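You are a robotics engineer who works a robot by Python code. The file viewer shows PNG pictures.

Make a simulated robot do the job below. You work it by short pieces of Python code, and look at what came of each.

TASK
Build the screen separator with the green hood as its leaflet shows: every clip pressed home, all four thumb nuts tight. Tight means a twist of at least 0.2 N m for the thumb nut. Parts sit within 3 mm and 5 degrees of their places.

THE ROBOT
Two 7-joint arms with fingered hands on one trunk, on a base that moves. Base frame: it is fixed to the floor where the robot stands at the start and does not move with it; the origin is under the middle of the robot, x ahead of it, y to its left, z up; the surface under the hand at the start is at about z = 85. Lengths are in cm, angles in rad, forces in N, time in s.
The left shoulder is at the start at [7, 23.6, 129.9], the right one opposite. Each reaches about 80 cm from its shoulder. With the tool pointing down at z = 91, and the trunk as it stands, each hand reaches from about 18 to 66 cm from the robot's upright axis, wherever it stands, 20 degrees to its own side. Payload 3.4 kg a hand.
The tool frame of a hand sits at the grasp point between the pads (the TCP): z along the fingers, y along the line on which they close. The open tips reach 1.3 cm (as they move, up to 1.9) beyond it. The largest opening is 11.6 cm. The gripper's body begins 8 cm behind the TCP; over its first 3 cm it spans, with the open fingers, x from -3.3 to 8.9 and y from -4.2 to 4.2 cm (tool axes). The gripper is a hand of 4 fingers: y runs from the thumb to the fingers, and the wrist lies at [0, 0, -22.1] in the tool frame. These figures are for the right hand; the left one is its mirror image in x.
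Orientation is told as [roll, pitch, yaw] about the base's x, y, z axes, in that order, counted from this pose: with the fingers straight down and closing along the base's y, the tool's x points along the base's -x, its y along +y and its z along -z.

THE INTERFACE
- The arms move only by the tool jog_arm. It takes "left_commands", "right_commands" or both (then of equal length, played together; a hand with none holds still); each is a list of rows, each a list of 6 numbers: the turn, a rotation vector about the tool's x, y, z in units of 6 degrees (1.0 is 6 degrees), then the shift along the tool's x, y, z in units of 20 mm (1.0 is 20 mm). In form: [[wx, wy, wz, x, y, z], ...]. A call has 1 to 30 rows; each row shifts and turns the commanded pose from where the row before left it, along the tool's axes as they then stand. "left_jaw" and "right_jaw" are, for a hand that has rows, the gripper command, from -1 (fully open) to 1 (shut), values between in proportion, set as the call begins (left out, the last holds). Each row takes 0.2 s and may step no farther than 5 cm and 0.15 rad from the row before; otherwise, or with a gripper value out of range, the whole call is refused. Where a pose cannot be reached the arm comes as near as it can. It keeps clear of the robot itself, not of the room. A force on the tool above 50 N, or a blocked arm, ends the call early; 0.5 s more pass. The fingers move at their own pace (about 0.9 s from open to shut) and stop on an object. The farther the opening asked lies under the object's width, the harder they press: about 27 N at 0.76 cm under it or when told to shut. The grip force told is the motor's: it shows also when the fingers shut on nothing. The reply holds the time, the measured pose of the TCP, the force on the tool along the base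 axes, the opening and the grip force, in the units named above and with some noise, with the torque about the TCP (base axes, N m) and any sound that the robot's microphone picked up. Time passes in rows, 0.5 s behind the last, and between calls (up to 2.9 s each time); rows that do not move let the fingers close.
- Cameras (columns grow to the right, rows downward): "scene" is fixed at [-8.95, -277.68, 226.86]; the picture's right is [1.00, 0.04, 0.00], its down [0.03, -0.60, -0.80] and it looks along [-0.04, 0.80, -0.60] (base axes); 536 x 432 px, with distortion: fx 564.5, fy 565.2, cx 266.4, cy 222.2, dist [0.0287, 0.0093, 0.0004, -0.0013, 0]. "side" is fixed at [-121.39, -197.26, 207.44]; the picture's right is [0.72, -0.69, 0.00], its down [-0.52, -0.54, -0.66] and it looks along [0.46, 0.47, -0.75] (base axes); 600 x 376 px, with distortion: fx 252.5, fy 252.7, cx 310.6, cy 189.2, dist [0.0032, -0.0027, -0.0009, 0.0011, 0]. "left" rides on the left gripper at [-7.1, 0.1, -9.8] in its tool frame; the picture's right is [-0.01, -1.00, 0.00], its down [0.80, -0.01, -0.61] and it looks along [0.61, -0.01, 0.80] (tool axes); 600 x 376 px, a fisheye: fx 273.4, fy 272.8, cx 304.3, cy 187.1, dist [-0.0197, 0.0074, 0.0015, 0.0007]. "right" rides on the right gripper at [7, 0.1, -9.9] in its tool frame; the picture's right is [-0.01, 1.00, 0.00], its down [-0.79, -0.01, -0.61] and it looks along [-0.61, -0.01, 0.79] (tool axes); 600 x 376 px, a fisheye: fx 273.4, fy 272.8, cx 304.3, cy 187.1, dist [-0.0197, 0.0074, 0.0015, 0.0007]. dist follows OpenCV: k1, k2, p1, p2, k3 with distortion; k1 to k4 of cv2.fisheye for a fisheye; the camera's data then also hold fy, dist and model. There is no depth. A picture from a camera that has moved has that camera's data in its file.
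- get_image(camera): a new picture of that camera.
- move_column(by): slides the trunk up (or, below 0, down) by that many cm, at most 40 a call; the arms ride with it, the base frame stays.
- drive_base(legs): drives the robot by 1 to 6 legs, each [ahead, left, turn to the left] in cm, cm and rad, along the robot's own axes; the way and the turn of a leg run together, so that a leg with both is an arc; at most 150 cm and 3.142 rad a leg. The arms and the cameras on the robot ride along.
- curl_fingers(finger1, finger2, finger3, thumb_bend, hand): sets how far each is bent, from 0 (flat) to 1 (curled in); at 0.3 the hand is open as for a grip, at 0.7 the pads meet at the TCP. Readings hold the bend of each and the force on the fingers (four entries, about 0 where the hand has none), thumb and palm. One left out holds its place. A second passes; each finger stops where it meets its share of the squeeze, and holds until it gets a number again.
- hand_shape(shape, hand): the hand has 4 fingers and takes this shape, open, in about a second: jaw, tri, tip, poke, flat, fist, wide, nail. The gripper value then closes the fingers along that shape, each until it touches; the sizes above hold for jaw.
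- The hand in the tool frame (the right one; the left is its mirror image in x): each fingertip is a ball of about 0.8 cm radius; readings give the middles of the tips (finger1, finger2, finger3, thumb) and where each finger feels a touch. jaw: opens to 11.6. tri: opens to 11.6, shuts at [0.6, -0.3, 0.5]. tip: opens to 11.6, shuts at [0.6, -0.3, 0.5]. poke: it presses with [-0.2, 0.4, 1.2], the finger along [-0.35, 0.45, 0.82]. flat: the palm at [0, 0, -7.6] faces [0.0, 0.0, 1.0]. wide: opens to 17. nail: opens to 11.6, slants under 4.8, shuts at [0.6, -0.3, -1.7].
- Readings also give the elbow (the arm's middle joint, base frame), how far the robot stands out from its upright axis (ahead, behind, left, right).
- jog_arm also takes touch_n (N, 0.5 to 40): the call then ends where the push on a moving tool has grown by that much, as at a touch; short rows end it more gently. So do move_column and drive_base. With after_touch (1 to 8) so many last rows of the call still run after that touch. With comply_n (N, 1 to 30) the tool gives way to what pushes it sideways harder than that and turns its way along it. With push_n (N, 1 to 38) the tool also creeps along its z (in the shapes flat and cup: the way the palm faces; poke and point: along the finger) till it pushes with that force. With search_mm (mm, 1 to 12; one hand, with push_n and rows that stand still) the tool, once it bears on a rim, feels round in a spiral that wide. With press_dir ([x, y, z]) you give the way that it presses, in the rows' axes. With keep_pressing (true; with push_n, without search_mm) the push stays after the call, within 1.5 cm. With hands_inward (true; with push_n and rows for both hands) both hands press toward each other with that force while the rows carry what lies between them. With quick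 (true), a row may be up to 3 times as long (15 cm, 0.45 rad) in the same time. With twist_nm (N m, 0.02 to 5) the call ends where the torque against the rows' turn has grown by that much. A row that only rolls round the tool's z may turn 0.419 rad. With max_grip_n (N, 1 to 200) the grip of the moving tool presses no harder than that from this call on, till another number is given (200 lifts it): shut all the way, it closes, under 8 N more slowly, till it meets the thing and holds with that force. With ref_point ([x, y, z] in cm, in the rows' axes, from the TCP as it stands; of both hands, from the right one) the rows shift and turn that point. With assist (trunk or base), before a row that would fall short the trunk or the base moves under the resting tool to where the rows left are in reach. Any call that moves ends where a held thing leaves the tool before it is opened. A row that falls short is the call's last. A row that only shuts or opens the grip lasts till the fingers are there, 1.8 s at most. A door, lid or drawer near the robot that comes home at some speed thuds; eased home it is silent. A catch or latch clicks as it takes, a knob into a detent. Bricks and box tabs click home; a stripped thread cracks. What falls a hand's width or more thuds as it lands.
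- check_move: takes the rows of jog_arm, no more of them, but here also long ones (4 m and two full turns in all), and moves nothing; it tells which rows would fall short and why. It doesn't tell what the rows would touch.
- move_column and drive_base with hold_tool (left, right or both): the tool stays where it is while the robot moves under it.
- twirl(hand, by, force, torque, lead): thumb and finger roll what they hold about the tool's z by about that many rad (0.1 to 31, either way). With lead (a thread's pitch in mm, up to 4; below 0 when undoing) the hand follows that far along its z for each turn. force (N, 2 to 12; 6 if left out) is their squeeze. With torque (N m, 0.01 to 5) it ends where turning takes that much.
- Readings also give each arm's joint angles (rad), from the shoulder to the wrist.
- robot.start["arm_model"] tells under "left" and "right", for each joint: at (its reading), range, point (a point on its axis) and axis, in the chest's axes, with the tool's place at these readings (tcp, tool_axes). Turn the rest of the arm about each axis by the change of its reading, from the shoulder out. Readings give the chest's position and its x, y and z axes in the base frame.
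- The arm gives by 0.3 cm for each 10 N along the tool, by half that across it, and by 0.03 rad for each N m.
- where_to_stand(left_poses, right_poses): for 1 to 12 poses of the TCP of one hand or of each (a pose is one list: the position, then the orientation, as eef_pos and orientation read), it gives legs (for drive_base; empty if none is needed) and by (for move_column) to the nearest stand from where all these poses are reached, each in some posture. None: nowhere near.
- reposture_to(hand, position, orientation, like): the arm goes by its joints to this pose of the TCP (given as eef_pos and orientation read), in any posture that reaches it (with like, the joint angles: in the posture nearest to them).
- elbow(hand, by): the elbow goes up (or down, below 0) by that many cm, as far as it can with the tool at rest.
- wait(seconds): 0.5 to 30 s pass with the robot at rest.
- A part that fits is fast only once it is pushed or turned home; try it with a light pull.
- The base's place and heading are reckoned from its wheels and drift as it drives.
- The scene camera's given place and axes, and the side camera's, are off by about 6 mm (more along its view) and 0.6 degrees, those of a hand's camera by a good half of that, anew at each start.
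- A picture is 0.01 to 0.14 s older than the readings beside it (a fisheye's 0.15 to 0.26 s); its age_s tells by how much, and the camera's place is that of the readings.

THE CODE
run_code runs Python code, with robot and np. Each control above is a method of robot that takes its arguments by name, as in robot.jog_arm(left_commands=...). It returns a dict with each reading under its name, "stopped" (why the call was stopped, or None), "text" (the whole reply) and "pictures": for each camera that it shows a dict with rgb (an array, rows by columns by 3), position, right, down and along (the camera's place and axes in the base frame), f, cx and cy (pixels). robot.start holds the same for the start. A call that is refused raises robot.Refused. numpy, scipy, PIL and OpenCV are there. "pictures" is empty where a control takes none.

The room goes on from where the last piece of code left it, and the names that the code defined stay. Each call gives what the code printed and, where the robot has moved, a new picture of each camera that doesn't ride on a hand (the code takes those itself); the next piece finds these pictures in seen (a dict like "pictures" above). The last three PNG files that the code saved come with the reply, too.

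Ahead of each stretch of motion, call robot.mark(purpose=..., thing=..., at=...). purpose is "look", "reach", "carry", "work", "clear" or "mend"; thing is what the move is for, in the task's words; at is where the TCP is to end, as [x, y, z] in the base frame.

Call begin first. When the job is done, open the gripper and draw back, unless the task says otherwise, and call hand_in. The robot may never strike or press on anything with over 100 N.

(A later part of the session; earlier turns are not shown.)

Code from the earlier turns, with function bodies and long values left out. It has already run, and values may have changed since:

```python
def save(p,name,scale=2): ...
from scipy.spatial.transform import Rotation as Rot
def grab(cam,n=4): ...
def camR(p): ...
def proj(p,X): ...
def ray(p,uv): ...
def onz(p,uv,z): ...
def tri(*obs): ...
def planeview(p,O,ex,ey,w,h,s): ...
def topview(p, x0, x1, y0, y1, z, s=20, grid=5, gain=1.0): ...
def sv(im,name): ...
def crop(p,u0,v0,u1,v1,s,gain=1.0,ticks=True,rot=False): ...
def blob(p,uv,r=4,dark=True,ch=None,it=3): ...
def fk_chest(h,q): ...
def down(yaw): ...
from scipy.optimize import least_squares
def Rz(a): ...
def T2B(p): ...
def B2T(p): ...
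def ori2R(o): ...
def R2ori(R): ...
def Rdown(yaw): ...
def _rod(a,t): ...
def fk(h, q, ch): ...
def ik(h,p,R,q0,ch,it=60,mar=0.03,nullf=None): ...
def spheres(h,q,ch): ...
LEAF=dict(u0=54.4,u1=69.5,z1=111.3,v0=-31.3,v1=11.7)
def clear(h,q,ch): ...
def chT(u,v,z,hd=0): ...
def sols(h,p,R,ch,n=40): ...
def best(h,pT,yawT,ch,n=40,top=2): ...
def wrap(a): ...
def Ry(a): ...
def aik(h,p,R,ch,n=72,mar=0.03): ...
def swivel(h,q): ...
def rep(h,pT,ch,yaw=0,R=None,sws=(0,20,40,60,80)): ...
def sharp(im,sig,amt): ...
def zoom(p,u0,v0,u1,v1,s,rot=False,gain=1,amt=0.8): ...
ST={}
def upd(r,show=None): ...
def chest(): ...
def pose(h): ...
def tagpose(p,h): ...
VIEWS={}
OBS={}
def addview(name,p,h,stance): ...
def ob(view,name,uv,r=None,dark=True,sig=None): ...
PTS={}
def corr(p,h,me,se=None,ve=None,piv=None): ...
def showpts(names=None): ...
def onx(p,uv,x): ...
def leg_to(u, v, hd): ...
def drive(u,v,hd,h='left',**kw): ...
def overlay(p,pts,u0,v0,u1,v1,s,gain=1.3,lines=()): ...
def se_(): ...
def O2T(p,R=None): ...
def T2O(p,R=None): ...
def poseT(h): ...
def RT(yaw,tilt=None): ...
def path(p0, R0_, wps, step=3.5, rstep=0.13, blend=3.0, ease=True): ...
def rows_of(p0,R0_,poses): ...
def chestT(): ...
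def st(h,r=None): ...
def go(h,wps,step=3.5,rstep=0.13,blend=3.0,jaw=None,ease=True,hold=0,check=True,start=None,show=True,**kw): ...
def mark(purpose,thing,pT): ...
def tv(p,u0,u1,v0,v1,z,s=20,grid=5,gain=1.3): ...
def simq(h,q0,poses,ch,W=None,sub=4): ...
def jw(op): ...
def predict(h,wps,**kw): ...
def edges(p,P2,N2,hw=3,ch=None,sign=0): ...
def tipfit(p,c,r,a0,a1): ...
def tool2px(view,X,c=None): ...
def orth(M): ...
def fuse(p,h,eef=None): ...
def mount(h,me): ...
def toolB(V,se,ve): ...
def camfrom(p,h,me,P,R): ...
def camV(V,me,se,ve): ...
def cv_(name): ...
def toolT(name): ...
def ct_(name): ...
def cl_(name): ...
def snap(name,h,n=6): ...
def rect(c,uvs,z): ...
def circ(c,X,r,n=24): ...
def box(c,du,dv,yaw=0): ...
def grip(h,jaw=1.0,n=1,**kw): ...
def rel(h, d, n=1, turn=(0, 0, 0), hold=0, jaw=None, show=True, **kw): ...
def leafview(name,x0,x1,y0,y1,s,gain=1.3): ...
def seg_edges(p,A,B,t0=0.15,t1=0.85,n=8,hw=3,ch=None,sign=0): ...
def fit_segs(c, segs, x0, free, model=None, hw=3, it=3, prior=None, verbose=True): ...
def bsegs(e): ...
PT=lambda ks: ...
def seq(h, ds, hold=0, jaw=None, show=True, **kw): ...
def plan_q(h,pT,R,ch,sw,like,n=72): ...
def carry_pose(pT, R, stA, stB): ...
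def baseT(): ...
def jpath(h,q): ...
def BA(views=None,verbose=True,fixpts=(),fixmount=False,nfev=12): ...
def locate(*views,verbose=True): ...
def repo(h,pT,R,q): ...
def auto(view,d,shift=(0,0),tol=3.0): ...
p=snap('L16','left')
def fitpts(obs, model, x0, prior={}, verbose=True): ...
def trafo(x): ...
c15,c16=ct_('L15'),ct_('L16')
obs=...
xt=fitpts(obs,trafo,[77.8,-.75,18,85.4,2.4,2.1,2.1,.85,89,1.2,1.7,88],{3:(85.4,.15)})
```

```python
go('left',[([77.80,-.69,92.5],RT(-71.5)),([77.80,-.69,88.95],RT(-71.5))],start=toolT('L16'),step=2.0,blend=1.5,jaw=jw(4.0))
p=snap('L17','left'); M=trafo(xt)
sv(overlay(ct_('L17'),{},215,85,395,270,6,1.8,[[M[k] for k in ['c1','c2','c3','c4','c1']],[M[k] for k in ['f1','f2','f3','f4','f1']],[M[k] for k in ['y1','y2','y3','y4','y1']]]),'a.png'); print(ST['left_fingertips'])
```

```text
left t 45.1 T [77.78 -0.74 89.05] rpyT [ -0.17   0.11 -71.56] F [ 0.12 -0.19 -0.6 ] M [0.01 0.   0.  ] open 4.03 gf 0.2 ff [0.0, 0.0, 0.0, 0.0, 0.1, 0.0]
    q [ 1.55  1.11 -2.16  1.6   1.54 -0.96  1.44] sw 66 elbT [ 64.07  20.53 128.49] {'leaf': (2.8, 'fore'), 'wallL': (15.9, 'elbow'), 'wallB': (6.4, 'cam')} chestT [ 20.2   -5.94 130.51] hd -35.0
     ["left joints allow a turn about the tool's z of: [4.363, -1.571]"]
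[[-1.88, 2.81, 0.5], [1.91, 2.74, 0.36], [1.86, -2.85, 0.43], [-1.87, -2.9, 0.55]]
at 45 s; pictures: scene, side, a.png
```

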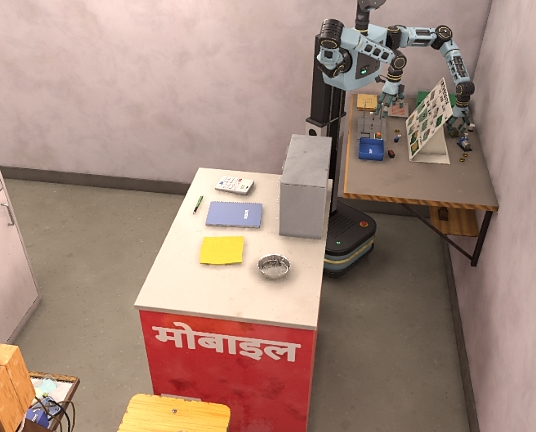

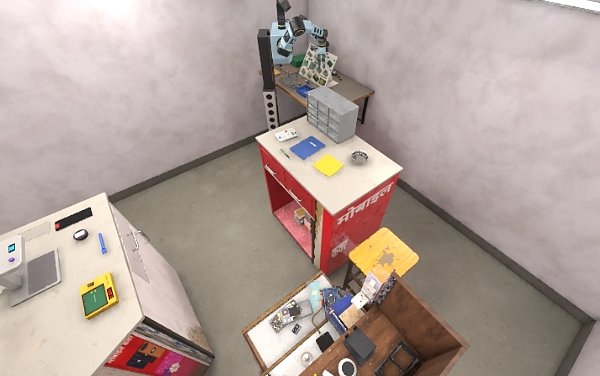

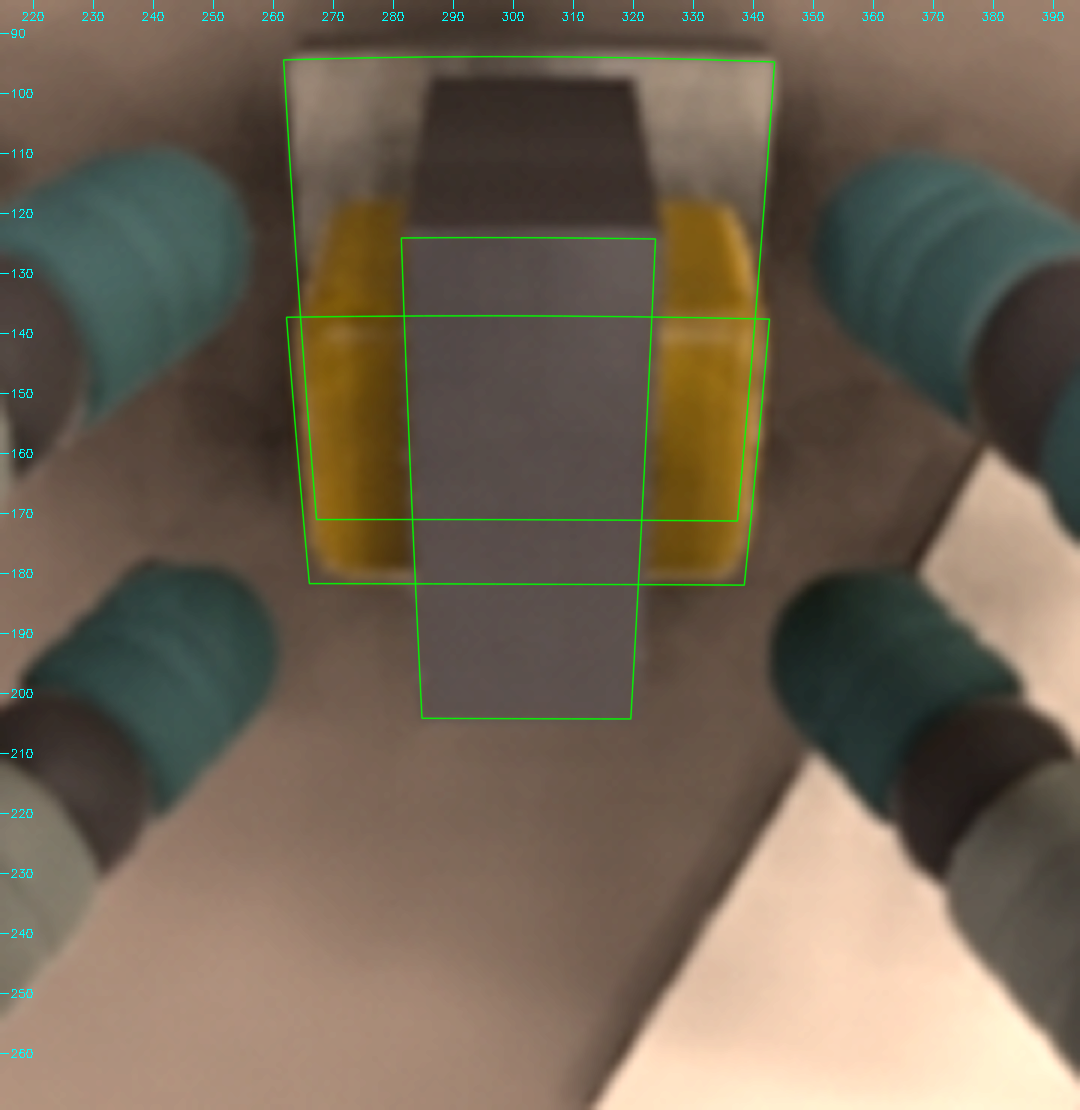

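```python
r=rel('left',[0,0,-0.17],hold=3,jaw=1.0,max_grip_n=35); print(ST['left_fingertips'])
p=snap('L18','left'); sv(crop(p,215,85,395,240,6,1.8),'a.png')
```

```text
left t 46.4 T [77.95 -0.46 88.74] rpyT [ -0.17   0.11 -71.56] F [0.11 0.92 0.8 ] M [ 0.03 -0.02  0.01] open 2.27 gf 19.3 ff [18.2, 17.8, 16.0, 0.0, 17.2, 0.0]
    q [ 1.54  1.1  -2.16  1.59  1.54 -0.96  1.44] sw 66 elbT [ 64.01  20.54 128.34] {'leaf': (2.7, 'fore'), 'wallL': (15.9, 'elbow'), 'wallB': (6.4, 'cam')} chestT [ 20.12  -5.87 130.55] hd -35.0
     ['left_mean force: [-0.21, -0.04, 0.44]', 'left_touch: [[-1.62, 1.07, 0.38], [1.57, 1.1, 0.19], [1.77, -1.08, 0.19], [-1.88, -0.96, 0.29]]', 'right_mean force: [0.28, -0.07, -0.11]', "left joints allow a turn about the tool's z of: [4.363, -1.571]"]
[[-1.89, 1.41, 0.35], [1.91, 1.35, 0.16], [1.96, -1.53, 0.2], [-1.89, -1.44, 0.23]]
at 46 s; pictures: scene, side, a.png
```

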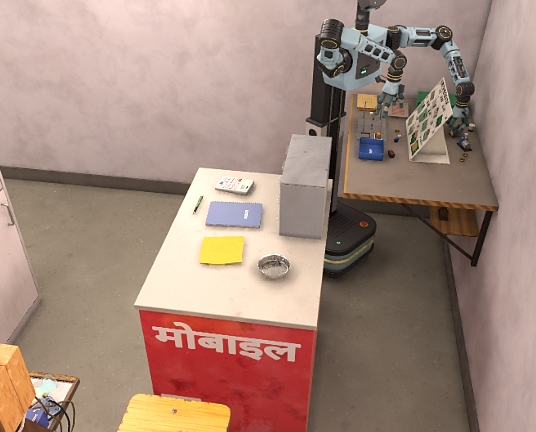

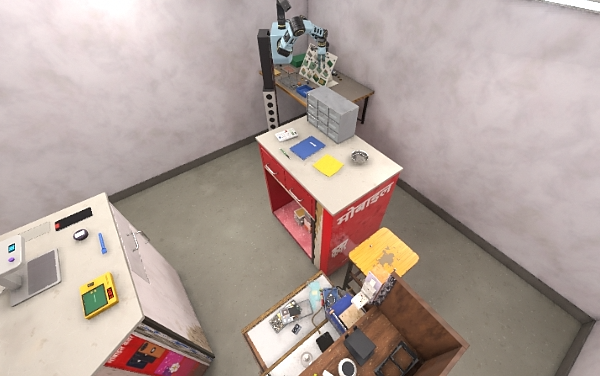

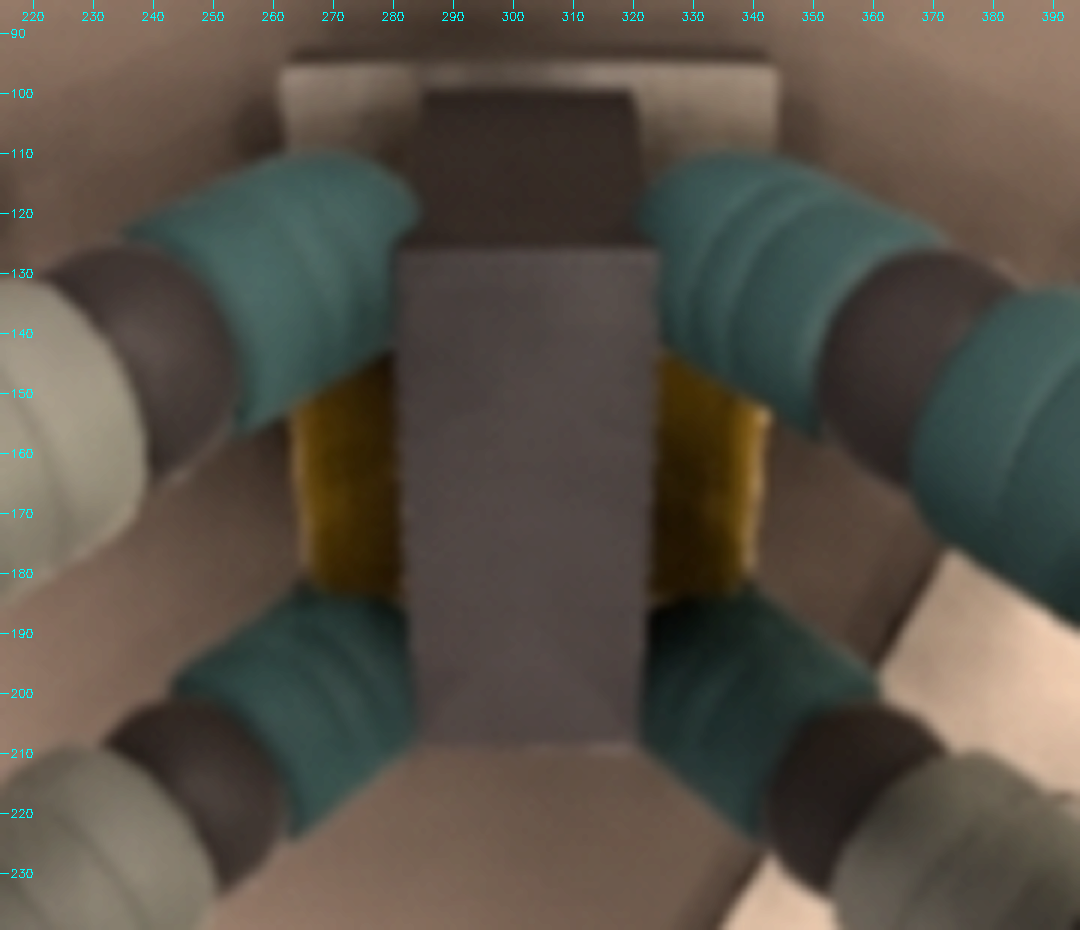

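```python
mark('carry','transformer',[32.2,-9.95,89.8])
go('left',[([78.2,-.7,95],RT(-72)),([78.8,-1.5,106],RT(-76)),([78,-4,118.5],RT(-88))])
print(ST['left_touch'])
drive(-2,-3,-30)
wp=[([42,-8,108],RT(-90)),([32.4,-10.5,100.5],RT(-90))]
predict('left',wp)
go('left',wp)
p=snap('L19','left'); sv(overlay(ct_('L19'),PT(PTS),170,20,450,315,4,1.3),'a.png')
```

```text
left t 49.5 T [ 77.77  -4.19 118.59] rpyT [  0.29   0.11 -87.71] F [-0.85 -0.59 -2.3 ] M [-0.01 -0.    0.  ] open 2.18 gf 26.7 ff [26.8, 26.8, 24.5, 0.0, 27.1, 0.0]
    q [ 2.1   1.16 -1.89  1.72  1.79 -1.71  1.19] sw 87 elbT [ 62.61  21.97 136.31] {'leaf': (14.8, 'hand'), 'wallL': (14.2, 'elbow'), 'wallB': (8.0, 'hand')} chestT [ 20.1   -5.95 130.24] hd -35.0
     ['left_touch: [[-1.72, 1.0, 0.29], [1.66, 0.96, 0.3], [1.7, -1.04, 0.32], [-1.75, -1.09, 0.15]]', "left joints allow a turn about the tool's z of: [4.189, -1.745]"]
[[-1.72, 1.0, 0.29], [1.66, 0.96, 0.3], [1.7, -1.04, 0.32], [-1.75, -1.09, 0.15]]
leg [-19.57  -9.81   0.09]
left t 52.0 T [ 55.21   3.22 118.45] rpyT [  0.11   0.06 -82.67] F [ 0.39  0.14 -1.9 ] M [ 0.02 -0.01 -0.03] open 2.18 gf 26.8 ff [26.9, 27.0, 24.6, 0.0, 27.2, 0.0]
    q [ 2.1   1.16 -1.89  1.72  1.79 -1.7   1.2 ] sw 87 elbT [ 37.88  28.28 136.34] {'leaf': (17.9, 'hand'), 'wallL': (8.5, 'elbow'), 'wallB': (30.4, 'hand')} chestT [ -1.99  -3.62 130.24] hd -30.3
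     ['left_touch: [[-1.76, 0.99, 0.34], [1.66, 1.06, 0.4], [1.75, -1.01, 0.29], [-1.82, -0.94, 0.22]]']
odo [-2.23, -3.69, -0.628] stance 4
pred q [ 1.77  0.71 -2.02  2.26  1.48 -1.23  2.05] sw 75 {'leaf': (18.0, 'hand'), 'wallL': (8.5, 'elbow'), 'wallB': (31.5, 'hand')}
left t 55.5 T [ 32.37 -10.44 100.4 ] rpyT [  0.    -0.06 -90.06] F [-0.72  0.13 -2.5 ] M [ 0.01 -0.01 -0.02] open 2.18 gf 27.1 ff [27.0, 27.0, 24.5, 0.0, 27.3, 0.0]
    q [ 1.75  0.73 -2.01  2.25  1.47 -1.24  2.04] sw 76 elbT [ 42.6   16.62 132.94] {'leaf': (27.0, 'hand'), 'wallL': (20.1, 'elbow'), 'wallB': (40.8, 'elbow')} chestT [ -2.2   -3.53 130.26] hd -30.3
     ['left_touch: [[-1.78, 0.99, 0.33], [1.75, 1.05, 0.27], [1.75, -1.05, 0.35], [-1.84, -1.04, 0.23]]', "left joints allow a turn about the tool's z of: [5.061, -0.873]"]
at 55 s; pictures: scene, side, a.png
```

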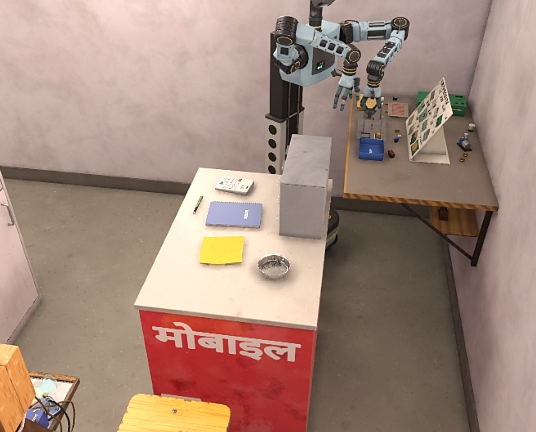

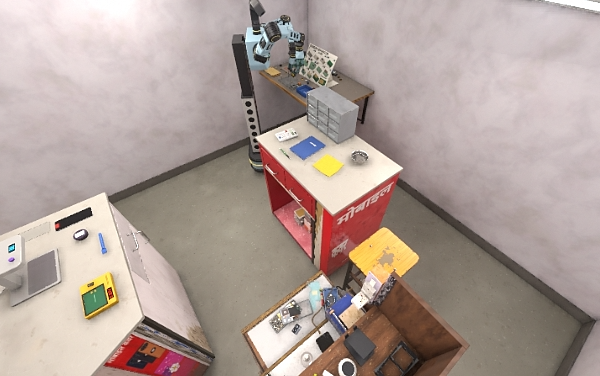

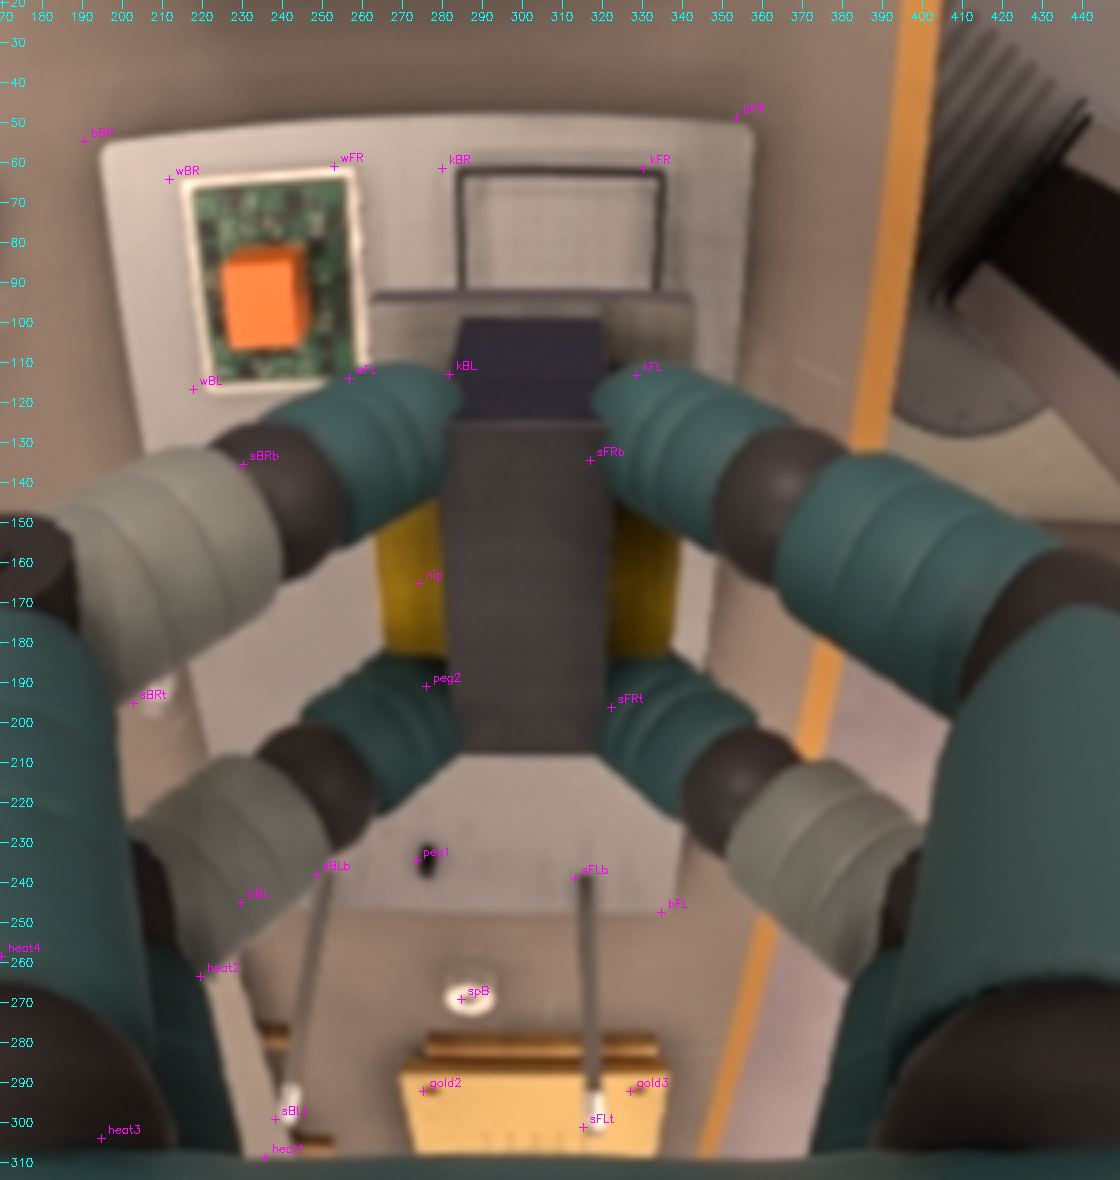

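```python
for k,uv in dict(wBR=(215.8,65.3),wFR=(257.2,62.2),wBL=(221.6,117),kBR=(284.3,62.3),kFR=(334.8,62.8),bBR=(194.4,55.6),bFR=(358,50.2),sFLb=(315.8,239)).items(): ob('L19',k,uv)
auto('L19',{'peg1':6,'spB':2.5,'gold2':2.5,'gold3':2.5},shift=(2.3,0))
locate('L19')
# transformer in tool frame (z down): origin at the core's top middle
def tsegs(e):
    a,b,A,B,h=e
    return [((-a,-b,0),(-a,b,0),.15,.85),((a,-b,0),(a,b,0),.15,.85),((-a,b,0),(a,b,0),.3,.65),((-a,-b,0),(a,-b,0),.3,.65),((-a,-b,h),(-a,b,h),.15,.85),((-A,-B,h+.3),(-A,B,h+.3),.1,.9),((-A,B,h),(A,B,h),.03,.15),((-A,-B,h),(A,-B,h),.03,.15)]
et=[2.18,.875,2.42,2.12,3.35]
x,ln=fit_segs(cl_('L19'),tsegs,[0,0,0.1,0,0,0]+et,[0,1,2,3,4,5],prior={4:(0,1.0),3:(0,1.0)})
sv(overlay(cl_('L19'),{},240,45,370,225,7,1.6,ln),'a.png')
```

```text
[('peg1', [2.8, 0.1]), ('spB', [2.0, -0.1]), ('gold2', [1.9, -0.1]), ('gold3', [2.1, -0.3])]
{4: [-0.1656, -0.122, -0.0096]}
L19 rms 0.21 [0.002, -0.001, 0.024, 0.002, 0.0, -0.0] []
tool [ 32.76 -10.55 100.44] [  0.02   0.1  -89.96]
fit [-0.106, 0.049, -0.326, 0.71, 0.632, -0.425, 2.18, 0.875, 2.42, 2.12, 3.35] res [-0.01, -0.05, 0.5, -0.5, -0.42, 0.67, -0.55, 0.44] sd [0.11, 0.04, 0.08, 0.18, 0.07, 0.11, 0.2, 0.12]
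at 55 s; pictures: a.png
```

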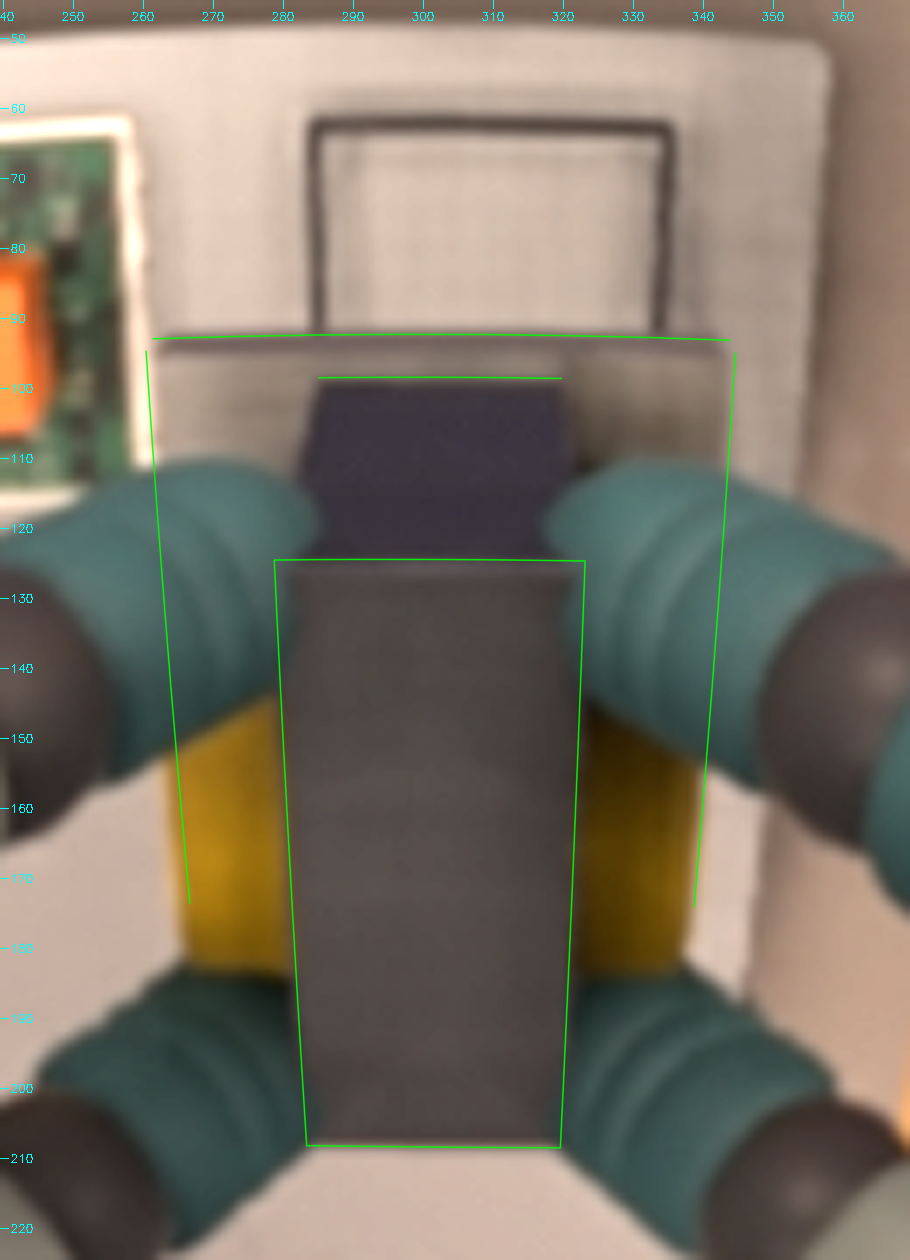

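```python
x,ln=fit_segs(cl_('L19'),tsegs,[0.1,0,0.03,0,0,0]+et,[0,1,3,4,5,6,7,8,9,10],prior={4:(0,.4),3:(0,.7),10:(3.35,.1),6:(2.18,.05)})
R_=Rot.from_euler('xyz',np.radians(x[3:6])).as_matrix(); foot=x[:3]+R_@[0,0,3.7]; print('foot centre in tool',foot)
kc=np.mean([B2T(PTS[k]) for k in ['kBR','kFR','kBL','kFL']],0); print(kc)
Rt=RT(-89.74); tgt=np.array([kc[0],kc[1],87.05])-Rt@foot; print(tgt)
go('left',[(tgt+[0,-.1,3],Rt),(tgt,Rt)],start=toolT('L19'),step=2.5,blend=1.5)
p=snap('L20','left'); sv(overlay(ct_('L20'),PT(PTS),130,55,400,315,5,1.4),'a.png'); sv(crop(p,245,70,365,125,11,1.4),'b.png')
```

```text
fit [0.139, 0.054, 0.03, 0.782, 0.268, -0.363, 2.269, 0.936, 2.577, 2.145, 3.336] res [0.0, -0.01, 0.03, 0.02, -0.0, 0.01, -0.01, -0.02] sd [0.17, 0.06, 0.18, 0.12, 0.06, 0.15, 0.21, 0.11]
foot centre in tool [0.16 0.   3.73]
[32.2  -9.95 86.19]
[ 32.19 -10.11  90.78]
left t 56.9 T [ 32.1  -10.09  90.81] rpyT [  0.     0.   -89.99] F [-0.62  1.14 -2.3 ] M [0.04 0.01 0.  ] open 2.14 gf 26.8 ff [27.3, 27.0, 24.8, 0.0, 27.3, 0.1]
    q [ 1.57  0.63 -2.16  2.13  1.22 -1.08  2.12] sw 74 elbT [ 43.26  13.94 128.25] {'leaf': (22.2, 'hand'), 'wallL': (22.7, 'elbow'), 'wallB': (40.2, 'elbow')} chestT [ -1.79  -3.77 129.91] hd -30.2
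     ['left_touch: [[-1.7, 1.02, 0.31], [1.74, 1.03, 0.32], [1.68, -0.99, 0.32], [-1.8, -0.96, 0.22]]', "left joints allow a turn about the tool's z of: [5.236, -1.047]"]
at 57 s; pictures: scene, side, a.png, b.png
```

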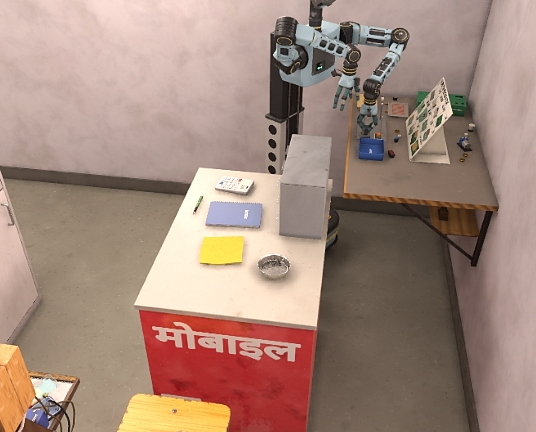

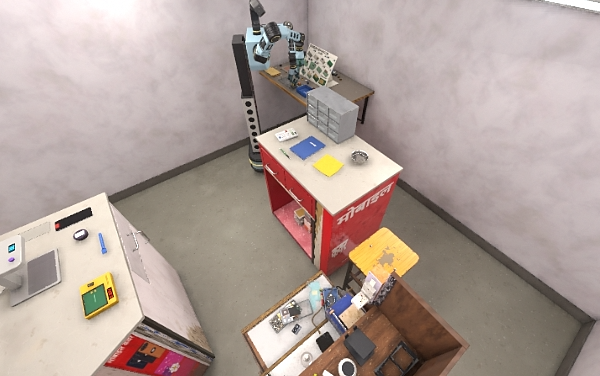

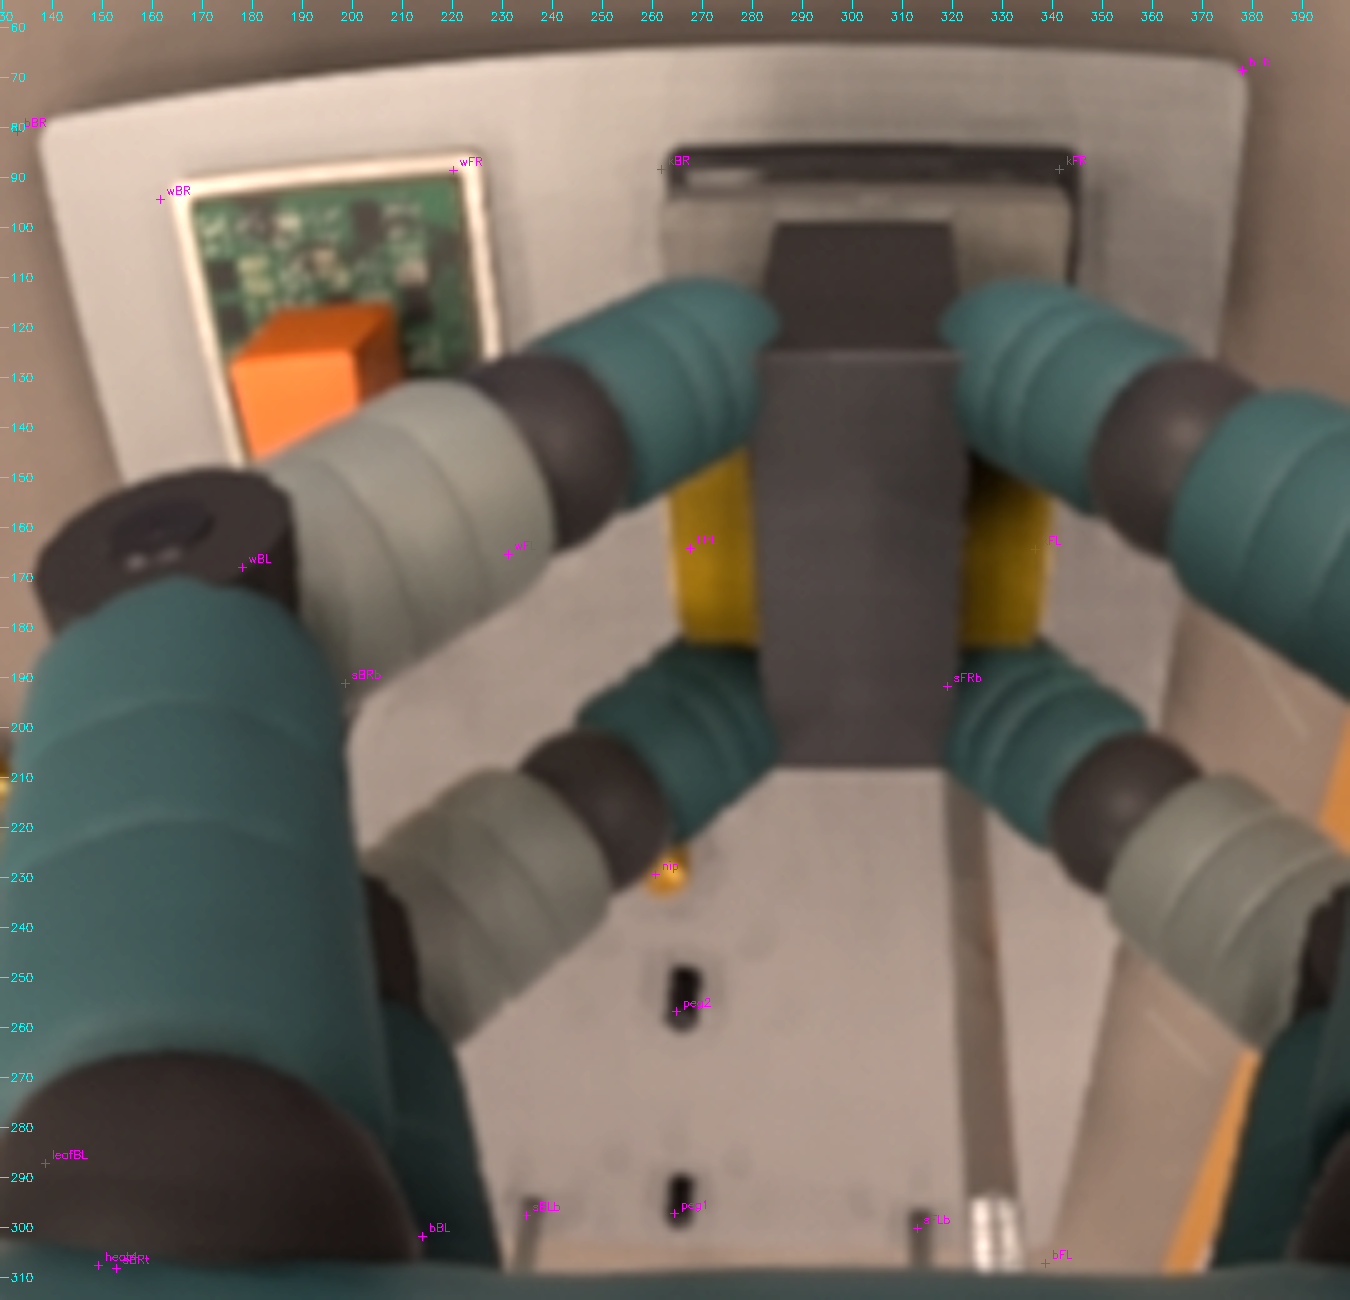

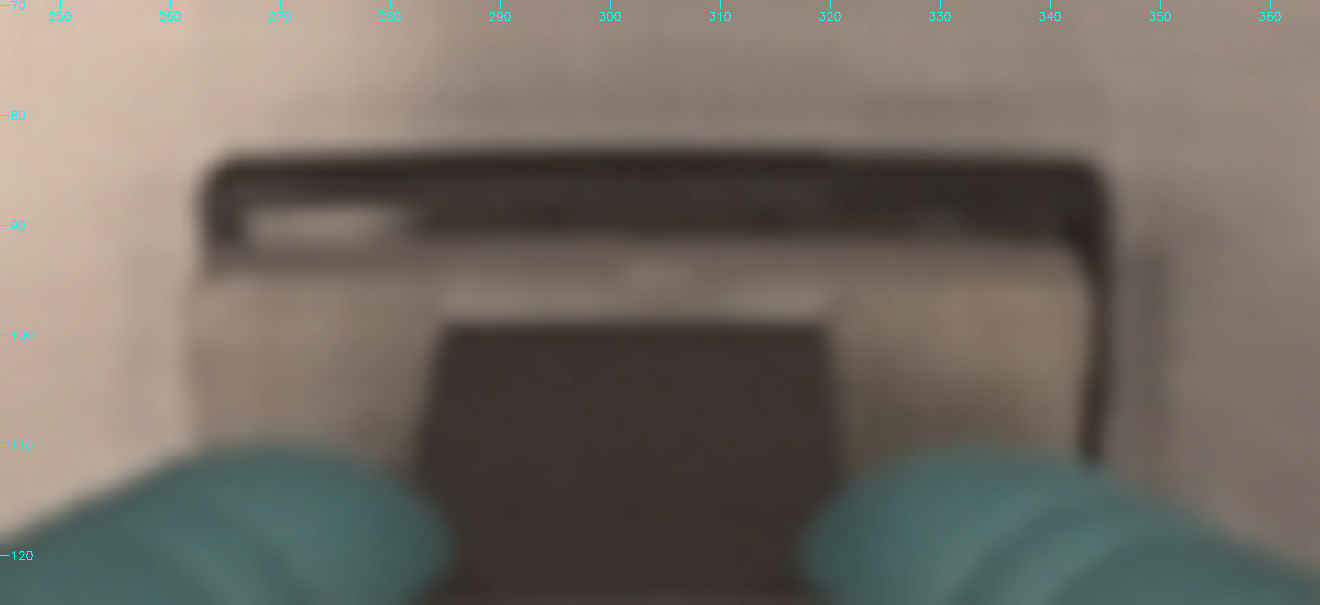

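```python
for k,uv in dict(wBR=(165.8,92.3),wFR=(224,87),kBR=(264.5,86.2),kFR=(343.7,86.2),bBR=(137.5,79.3),bFR=(379.3,67)).items(): ob('L20',k,uv)
auto('L20',{'peg1':8,'peg2':9},shift=(1.4,-2.5))
locate('L19','L20')
c=ct_('L20'); P,R=toolT('L20'); zf=P[2]-3.72
print('foot bottom near edge',onz(c,(275,91.6),zf),onz(c,(330,91.4),zf),'foot sides',onz(c,(262,97),zf+.35),onz(c,(343.4,97),zf+.35))
print('frame inner near',onz(c,(273,88.4),86.42),'outer near bottom',onz(c,(275,83.6),86.02),onz(c,(330,83.4),86.02),'outer sides',onz(c,(262.7,88),86.42),onz(c,(345.3,88),86.42))
```

```text
[('peg1', [1.2, -2.7]), ('peg2', [1.6, -3.2])]
{4: [-0.0973, -0.1174, -0.009]}
L19 rms 0.21 [-0.056, -0.002, 0.024, 0.002, 0.001, -0.0] []
L20 rms 0.37 [0.056, 0.002, 0.304, 0.001, -0.001, 0.0] []
tool [ 32.27 -10.13  91.12] [  0.06   0.13 -89.91]
foot bottom near edge [ 33.74 -12.53  87.4 ] [ 30.86 -12.57  87.4 ] foot sides [ 34.39 -12.36  87.75] [ 30.18 -12.39  87.75]
frame inner near [ 33.95 -12.42  86.42] outer near bottom [ 33.87 -12.6   86.02] [ 30.74 -12.63  86.02] outer sides [ 34.54 -12.46  86.42] [ 29.91 -12.51  86.42]
at 57 s; pictures: none, as the robot has not moved
```

```python
mark('work','transformer',[32.2,-9.93,89.6])
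r=seq('left',[[-.06,.2,-.25]]+[[0,0,-.15]]*10,touch_n=5)
p=snap('L21','left'); sv(crop(p,245,70,365,125,11,1.4),'b.png')
```

```text
left t 59.5 T [32.15 -9.9  89.62] rpyT [  0.     0.06 -90.01] F [-2.31 -0.03 -1.2 ] M [ 0.02  0.02 -0.04] open 2.14 gf 27.3 ff [27.6, 27.1, 25.5, 0.1, 28.8, 0.1]
    q [ 1.54  0.63 -2.17  2.11  1.19 -1.06  2.12] sw 75 elbT [ 43.07  13.78 127.52] {'leaf': (21.6, 'hand'), 'wallL': (22.8, 'elbow'), 'wallB': (40.2, 'elbow')} chestT [ -1.76  -3.81 129.9 ] hd -30.2
    STOPPED: stopped in row 11 (left hand): the force on the tool changed by as much as was asked; the commanded pose now lies on the row's line, as far along as the tool got
     ['left_touch: [[-1.7, 1.02, 0.33], [1.76, 0.96, 0.28], [1.67, -1.01, 0.24], [-1.81, -1.01, 0.2]]', "left joints allow a turn about the tool's z of: [5.236, -1.047]", "stopped in row 11 (left hand): the force on the tool changed by as much as was asked; the commanded pose now lies on the row's line, as far along as the tool got"]
at 60 s; pictures: scene, side, b.png
```

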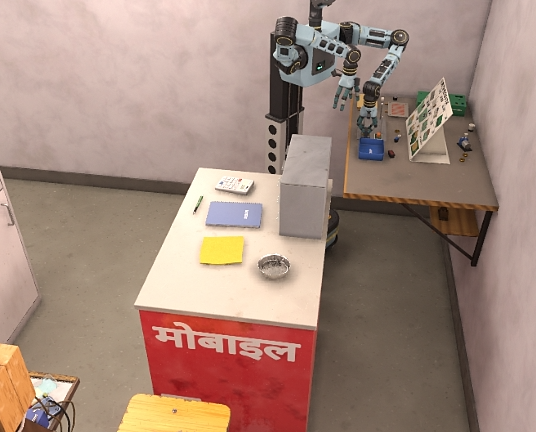

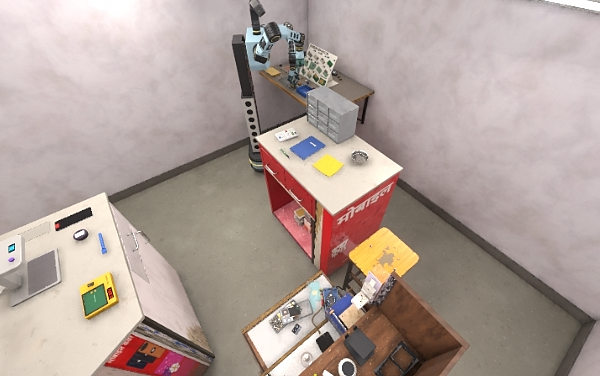

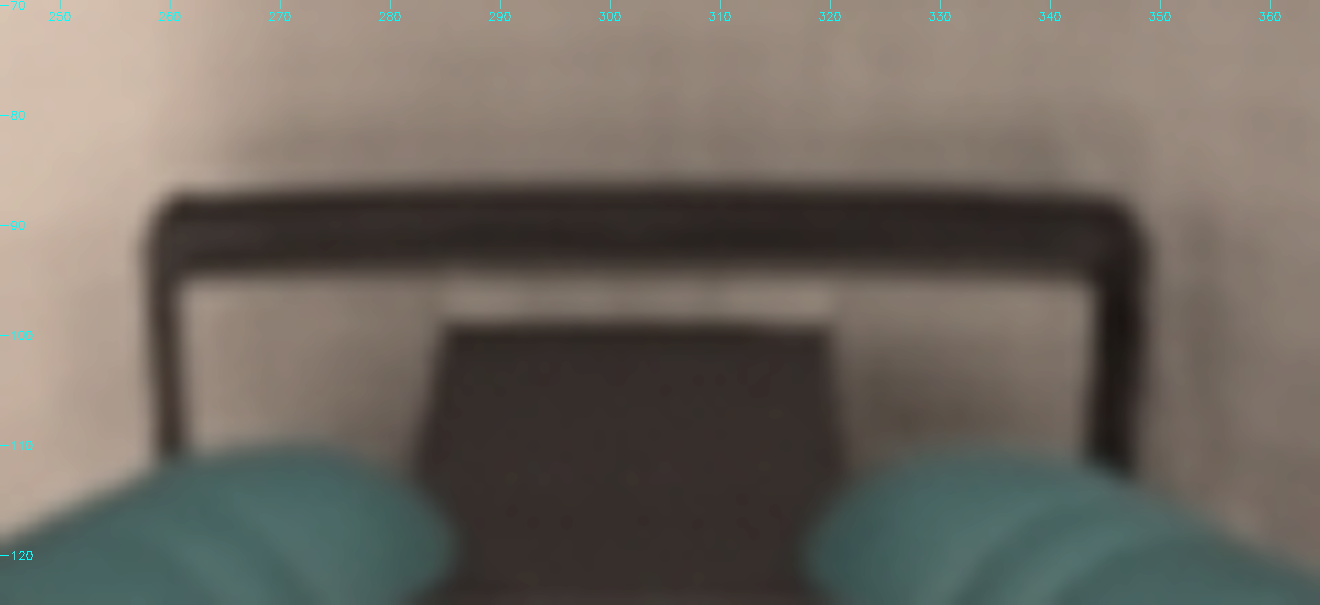

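```python
r=seq('left',[[-.03,0,0]],hold=8,push_n=16)
p=snap('L22','left'); sv(crop(p,245,70,365,125,11,1.4),'b.png')
```

```text
left t 61.5 T [ 32.3  -10.    89.65] rpyT [  0.17  -0.06 -89.9 ] F [-0.73  1.23 14.7 ] M [ 0.04 -0.08 -0.02] open 2.15 gf 26.8 ff [28.9, 29.1, 26.6, 0.0, 29.9, 0.0]
    q [ 1.53  0.62 -2.17  2.1   1.19 -1.06  2.11] sw 75 elbT [ 43.19  14.08 127.47] {'leaf': (21.7, 'hand'), 'wallL': (22.9, 'elbow'), 'wallB': (40.5, 'elbow')} chestT [ -2.06  -3.83 129.98] hd -30.2
     ['left_mean force: [-0.43, 1.11, 12.61]', 'left_touch: [[-1.71, 1.01, 0.33], [1.6, 1.0, 0.2], [1.73, -0.99, 0.35], [-1.84, -1.02, 0.17]]', 'right_mean force: [-0.16, 0.13, 0.02]', "left joints allow a turn about the tool's z of: [5.236, -1.047]"]
at 62 s; pictures: scene, side, b.png
```

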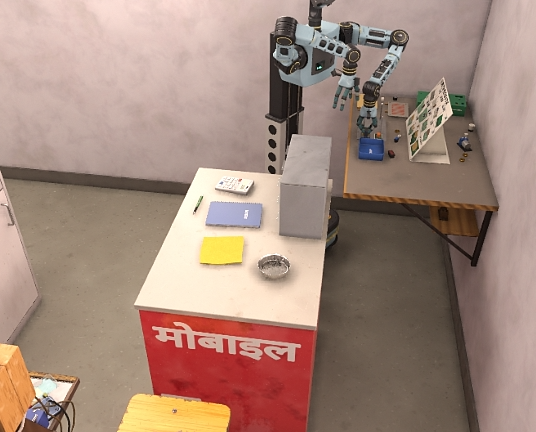

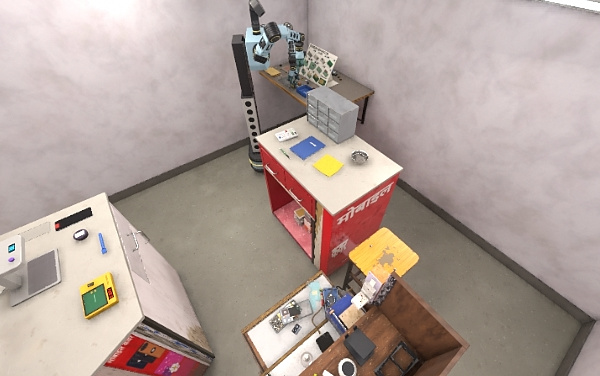

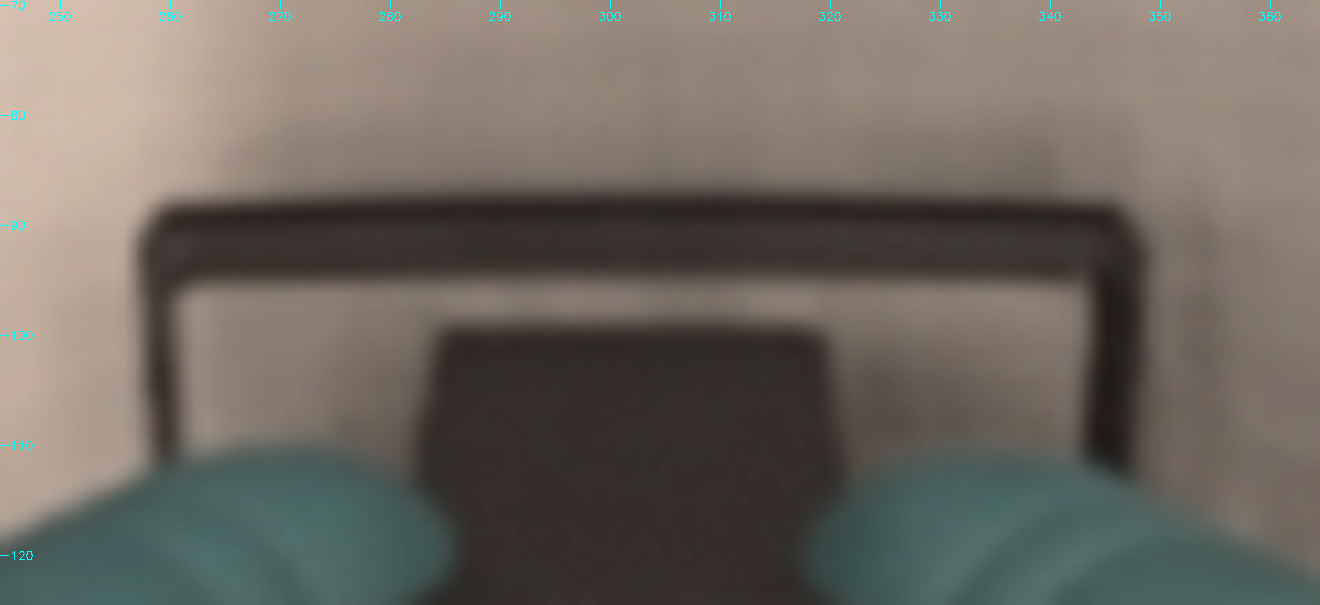

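```python
r=seq('left',[],hold=6,push_n=24)
```

```text
left t 62.9 T [32.29 -9.99 89.63] rpyT [  0.17  -0.06 -89.9 ] F [-0.49  1.86 20.7 ] M [ 0.03 -0.03 -0.02] open 2.16 gf 27.1 ff [30.1, 29.7, 27.6, 0.0, 28.7, 0.1]
    q [ 1.53  0.62 -2.17  2.1   1.19 -1.06  2.11] sw 75 elbT [ 43.19  14.08 127.47] {'leaf': (21.7, 'hand'), 'wallL': (22.8, 'elbow'), 'wallB': (40.6, 'elbow')} chestT [ -2.12  -3.78 129.98] hd -30.2
     ['left_mean force: [0.13, 1.72, 19.37]', 'left_touch: [[-1.65, 0.97, 0.32], [1.66, 0.96, 0.19], [1.84, -1.0, 0.24], [-1.76, -0.82, 0.21]]', 'right_mean force: [0.16, 0.07, -0.09]', "left joints allow a turn about the tool's z of: [5.236, -1.047]"]
at 63 s; pictures: scene, side
```

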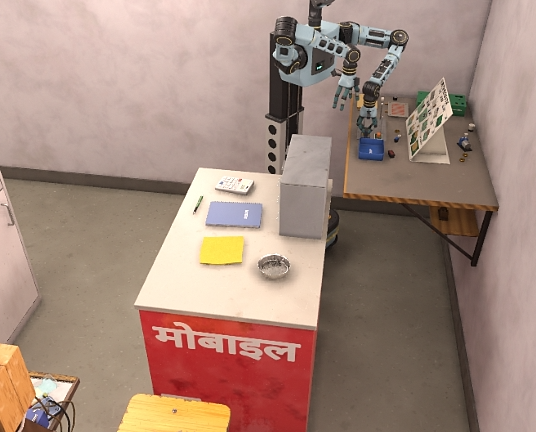

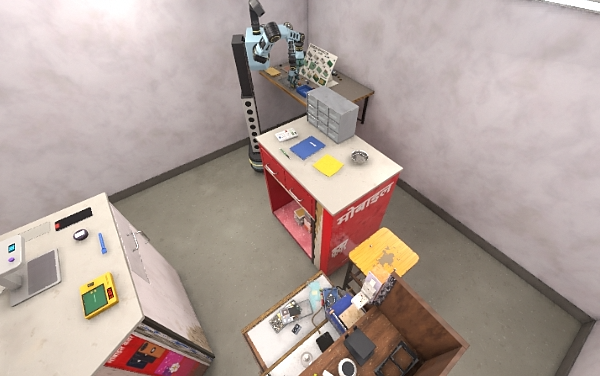

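```python
r=seq('left',[[-.03,0,0]]*2,hold=8,push_n=32)
p=snap('L23','left'); sv(crop(p,245,70,365,125,11,1.4),'b.png')
```

```text
left t 65.1 T [ 32.28 -10.01  89.6 ] rpyT [  0.29  -0.11 -89.9 ] F [ 2.84  3.71 29.5 ] M [ 0.04 -0.09 -0.06] open 2.18 gf 27.5 ff [31.4, 31.9, 28.7, 0.1, 28.8, 0.1]
    q [ 1.53  0.62 -2.17  2.1   1.19 -1.06  2.12] sw 75 elbT [ 43.27  13.72 127.43] {'leaf': (21.6, 'hand'), 'wallL': (22.8, 'elbow'), 'wallB': (40.5, 'elbow')} chestT [ -2.01  -3.74 129.96] hd -30.2
     ['left_mean force: [2.84, 3.18, 29.58]', 'left_touch: [[-1.78, 0.99, 0.3], [1.75, 1.0, 0.16], [1.78, -1.02, 0.18], [-1.83, -0.94, 0.17]]', 'right_mean force: [-0.13, -0.13, -0.03]', "left joints allow a turn about the tool's z of: [5.236, -1.047]"]
at 65 s; pictures: scene, side, b.png
```

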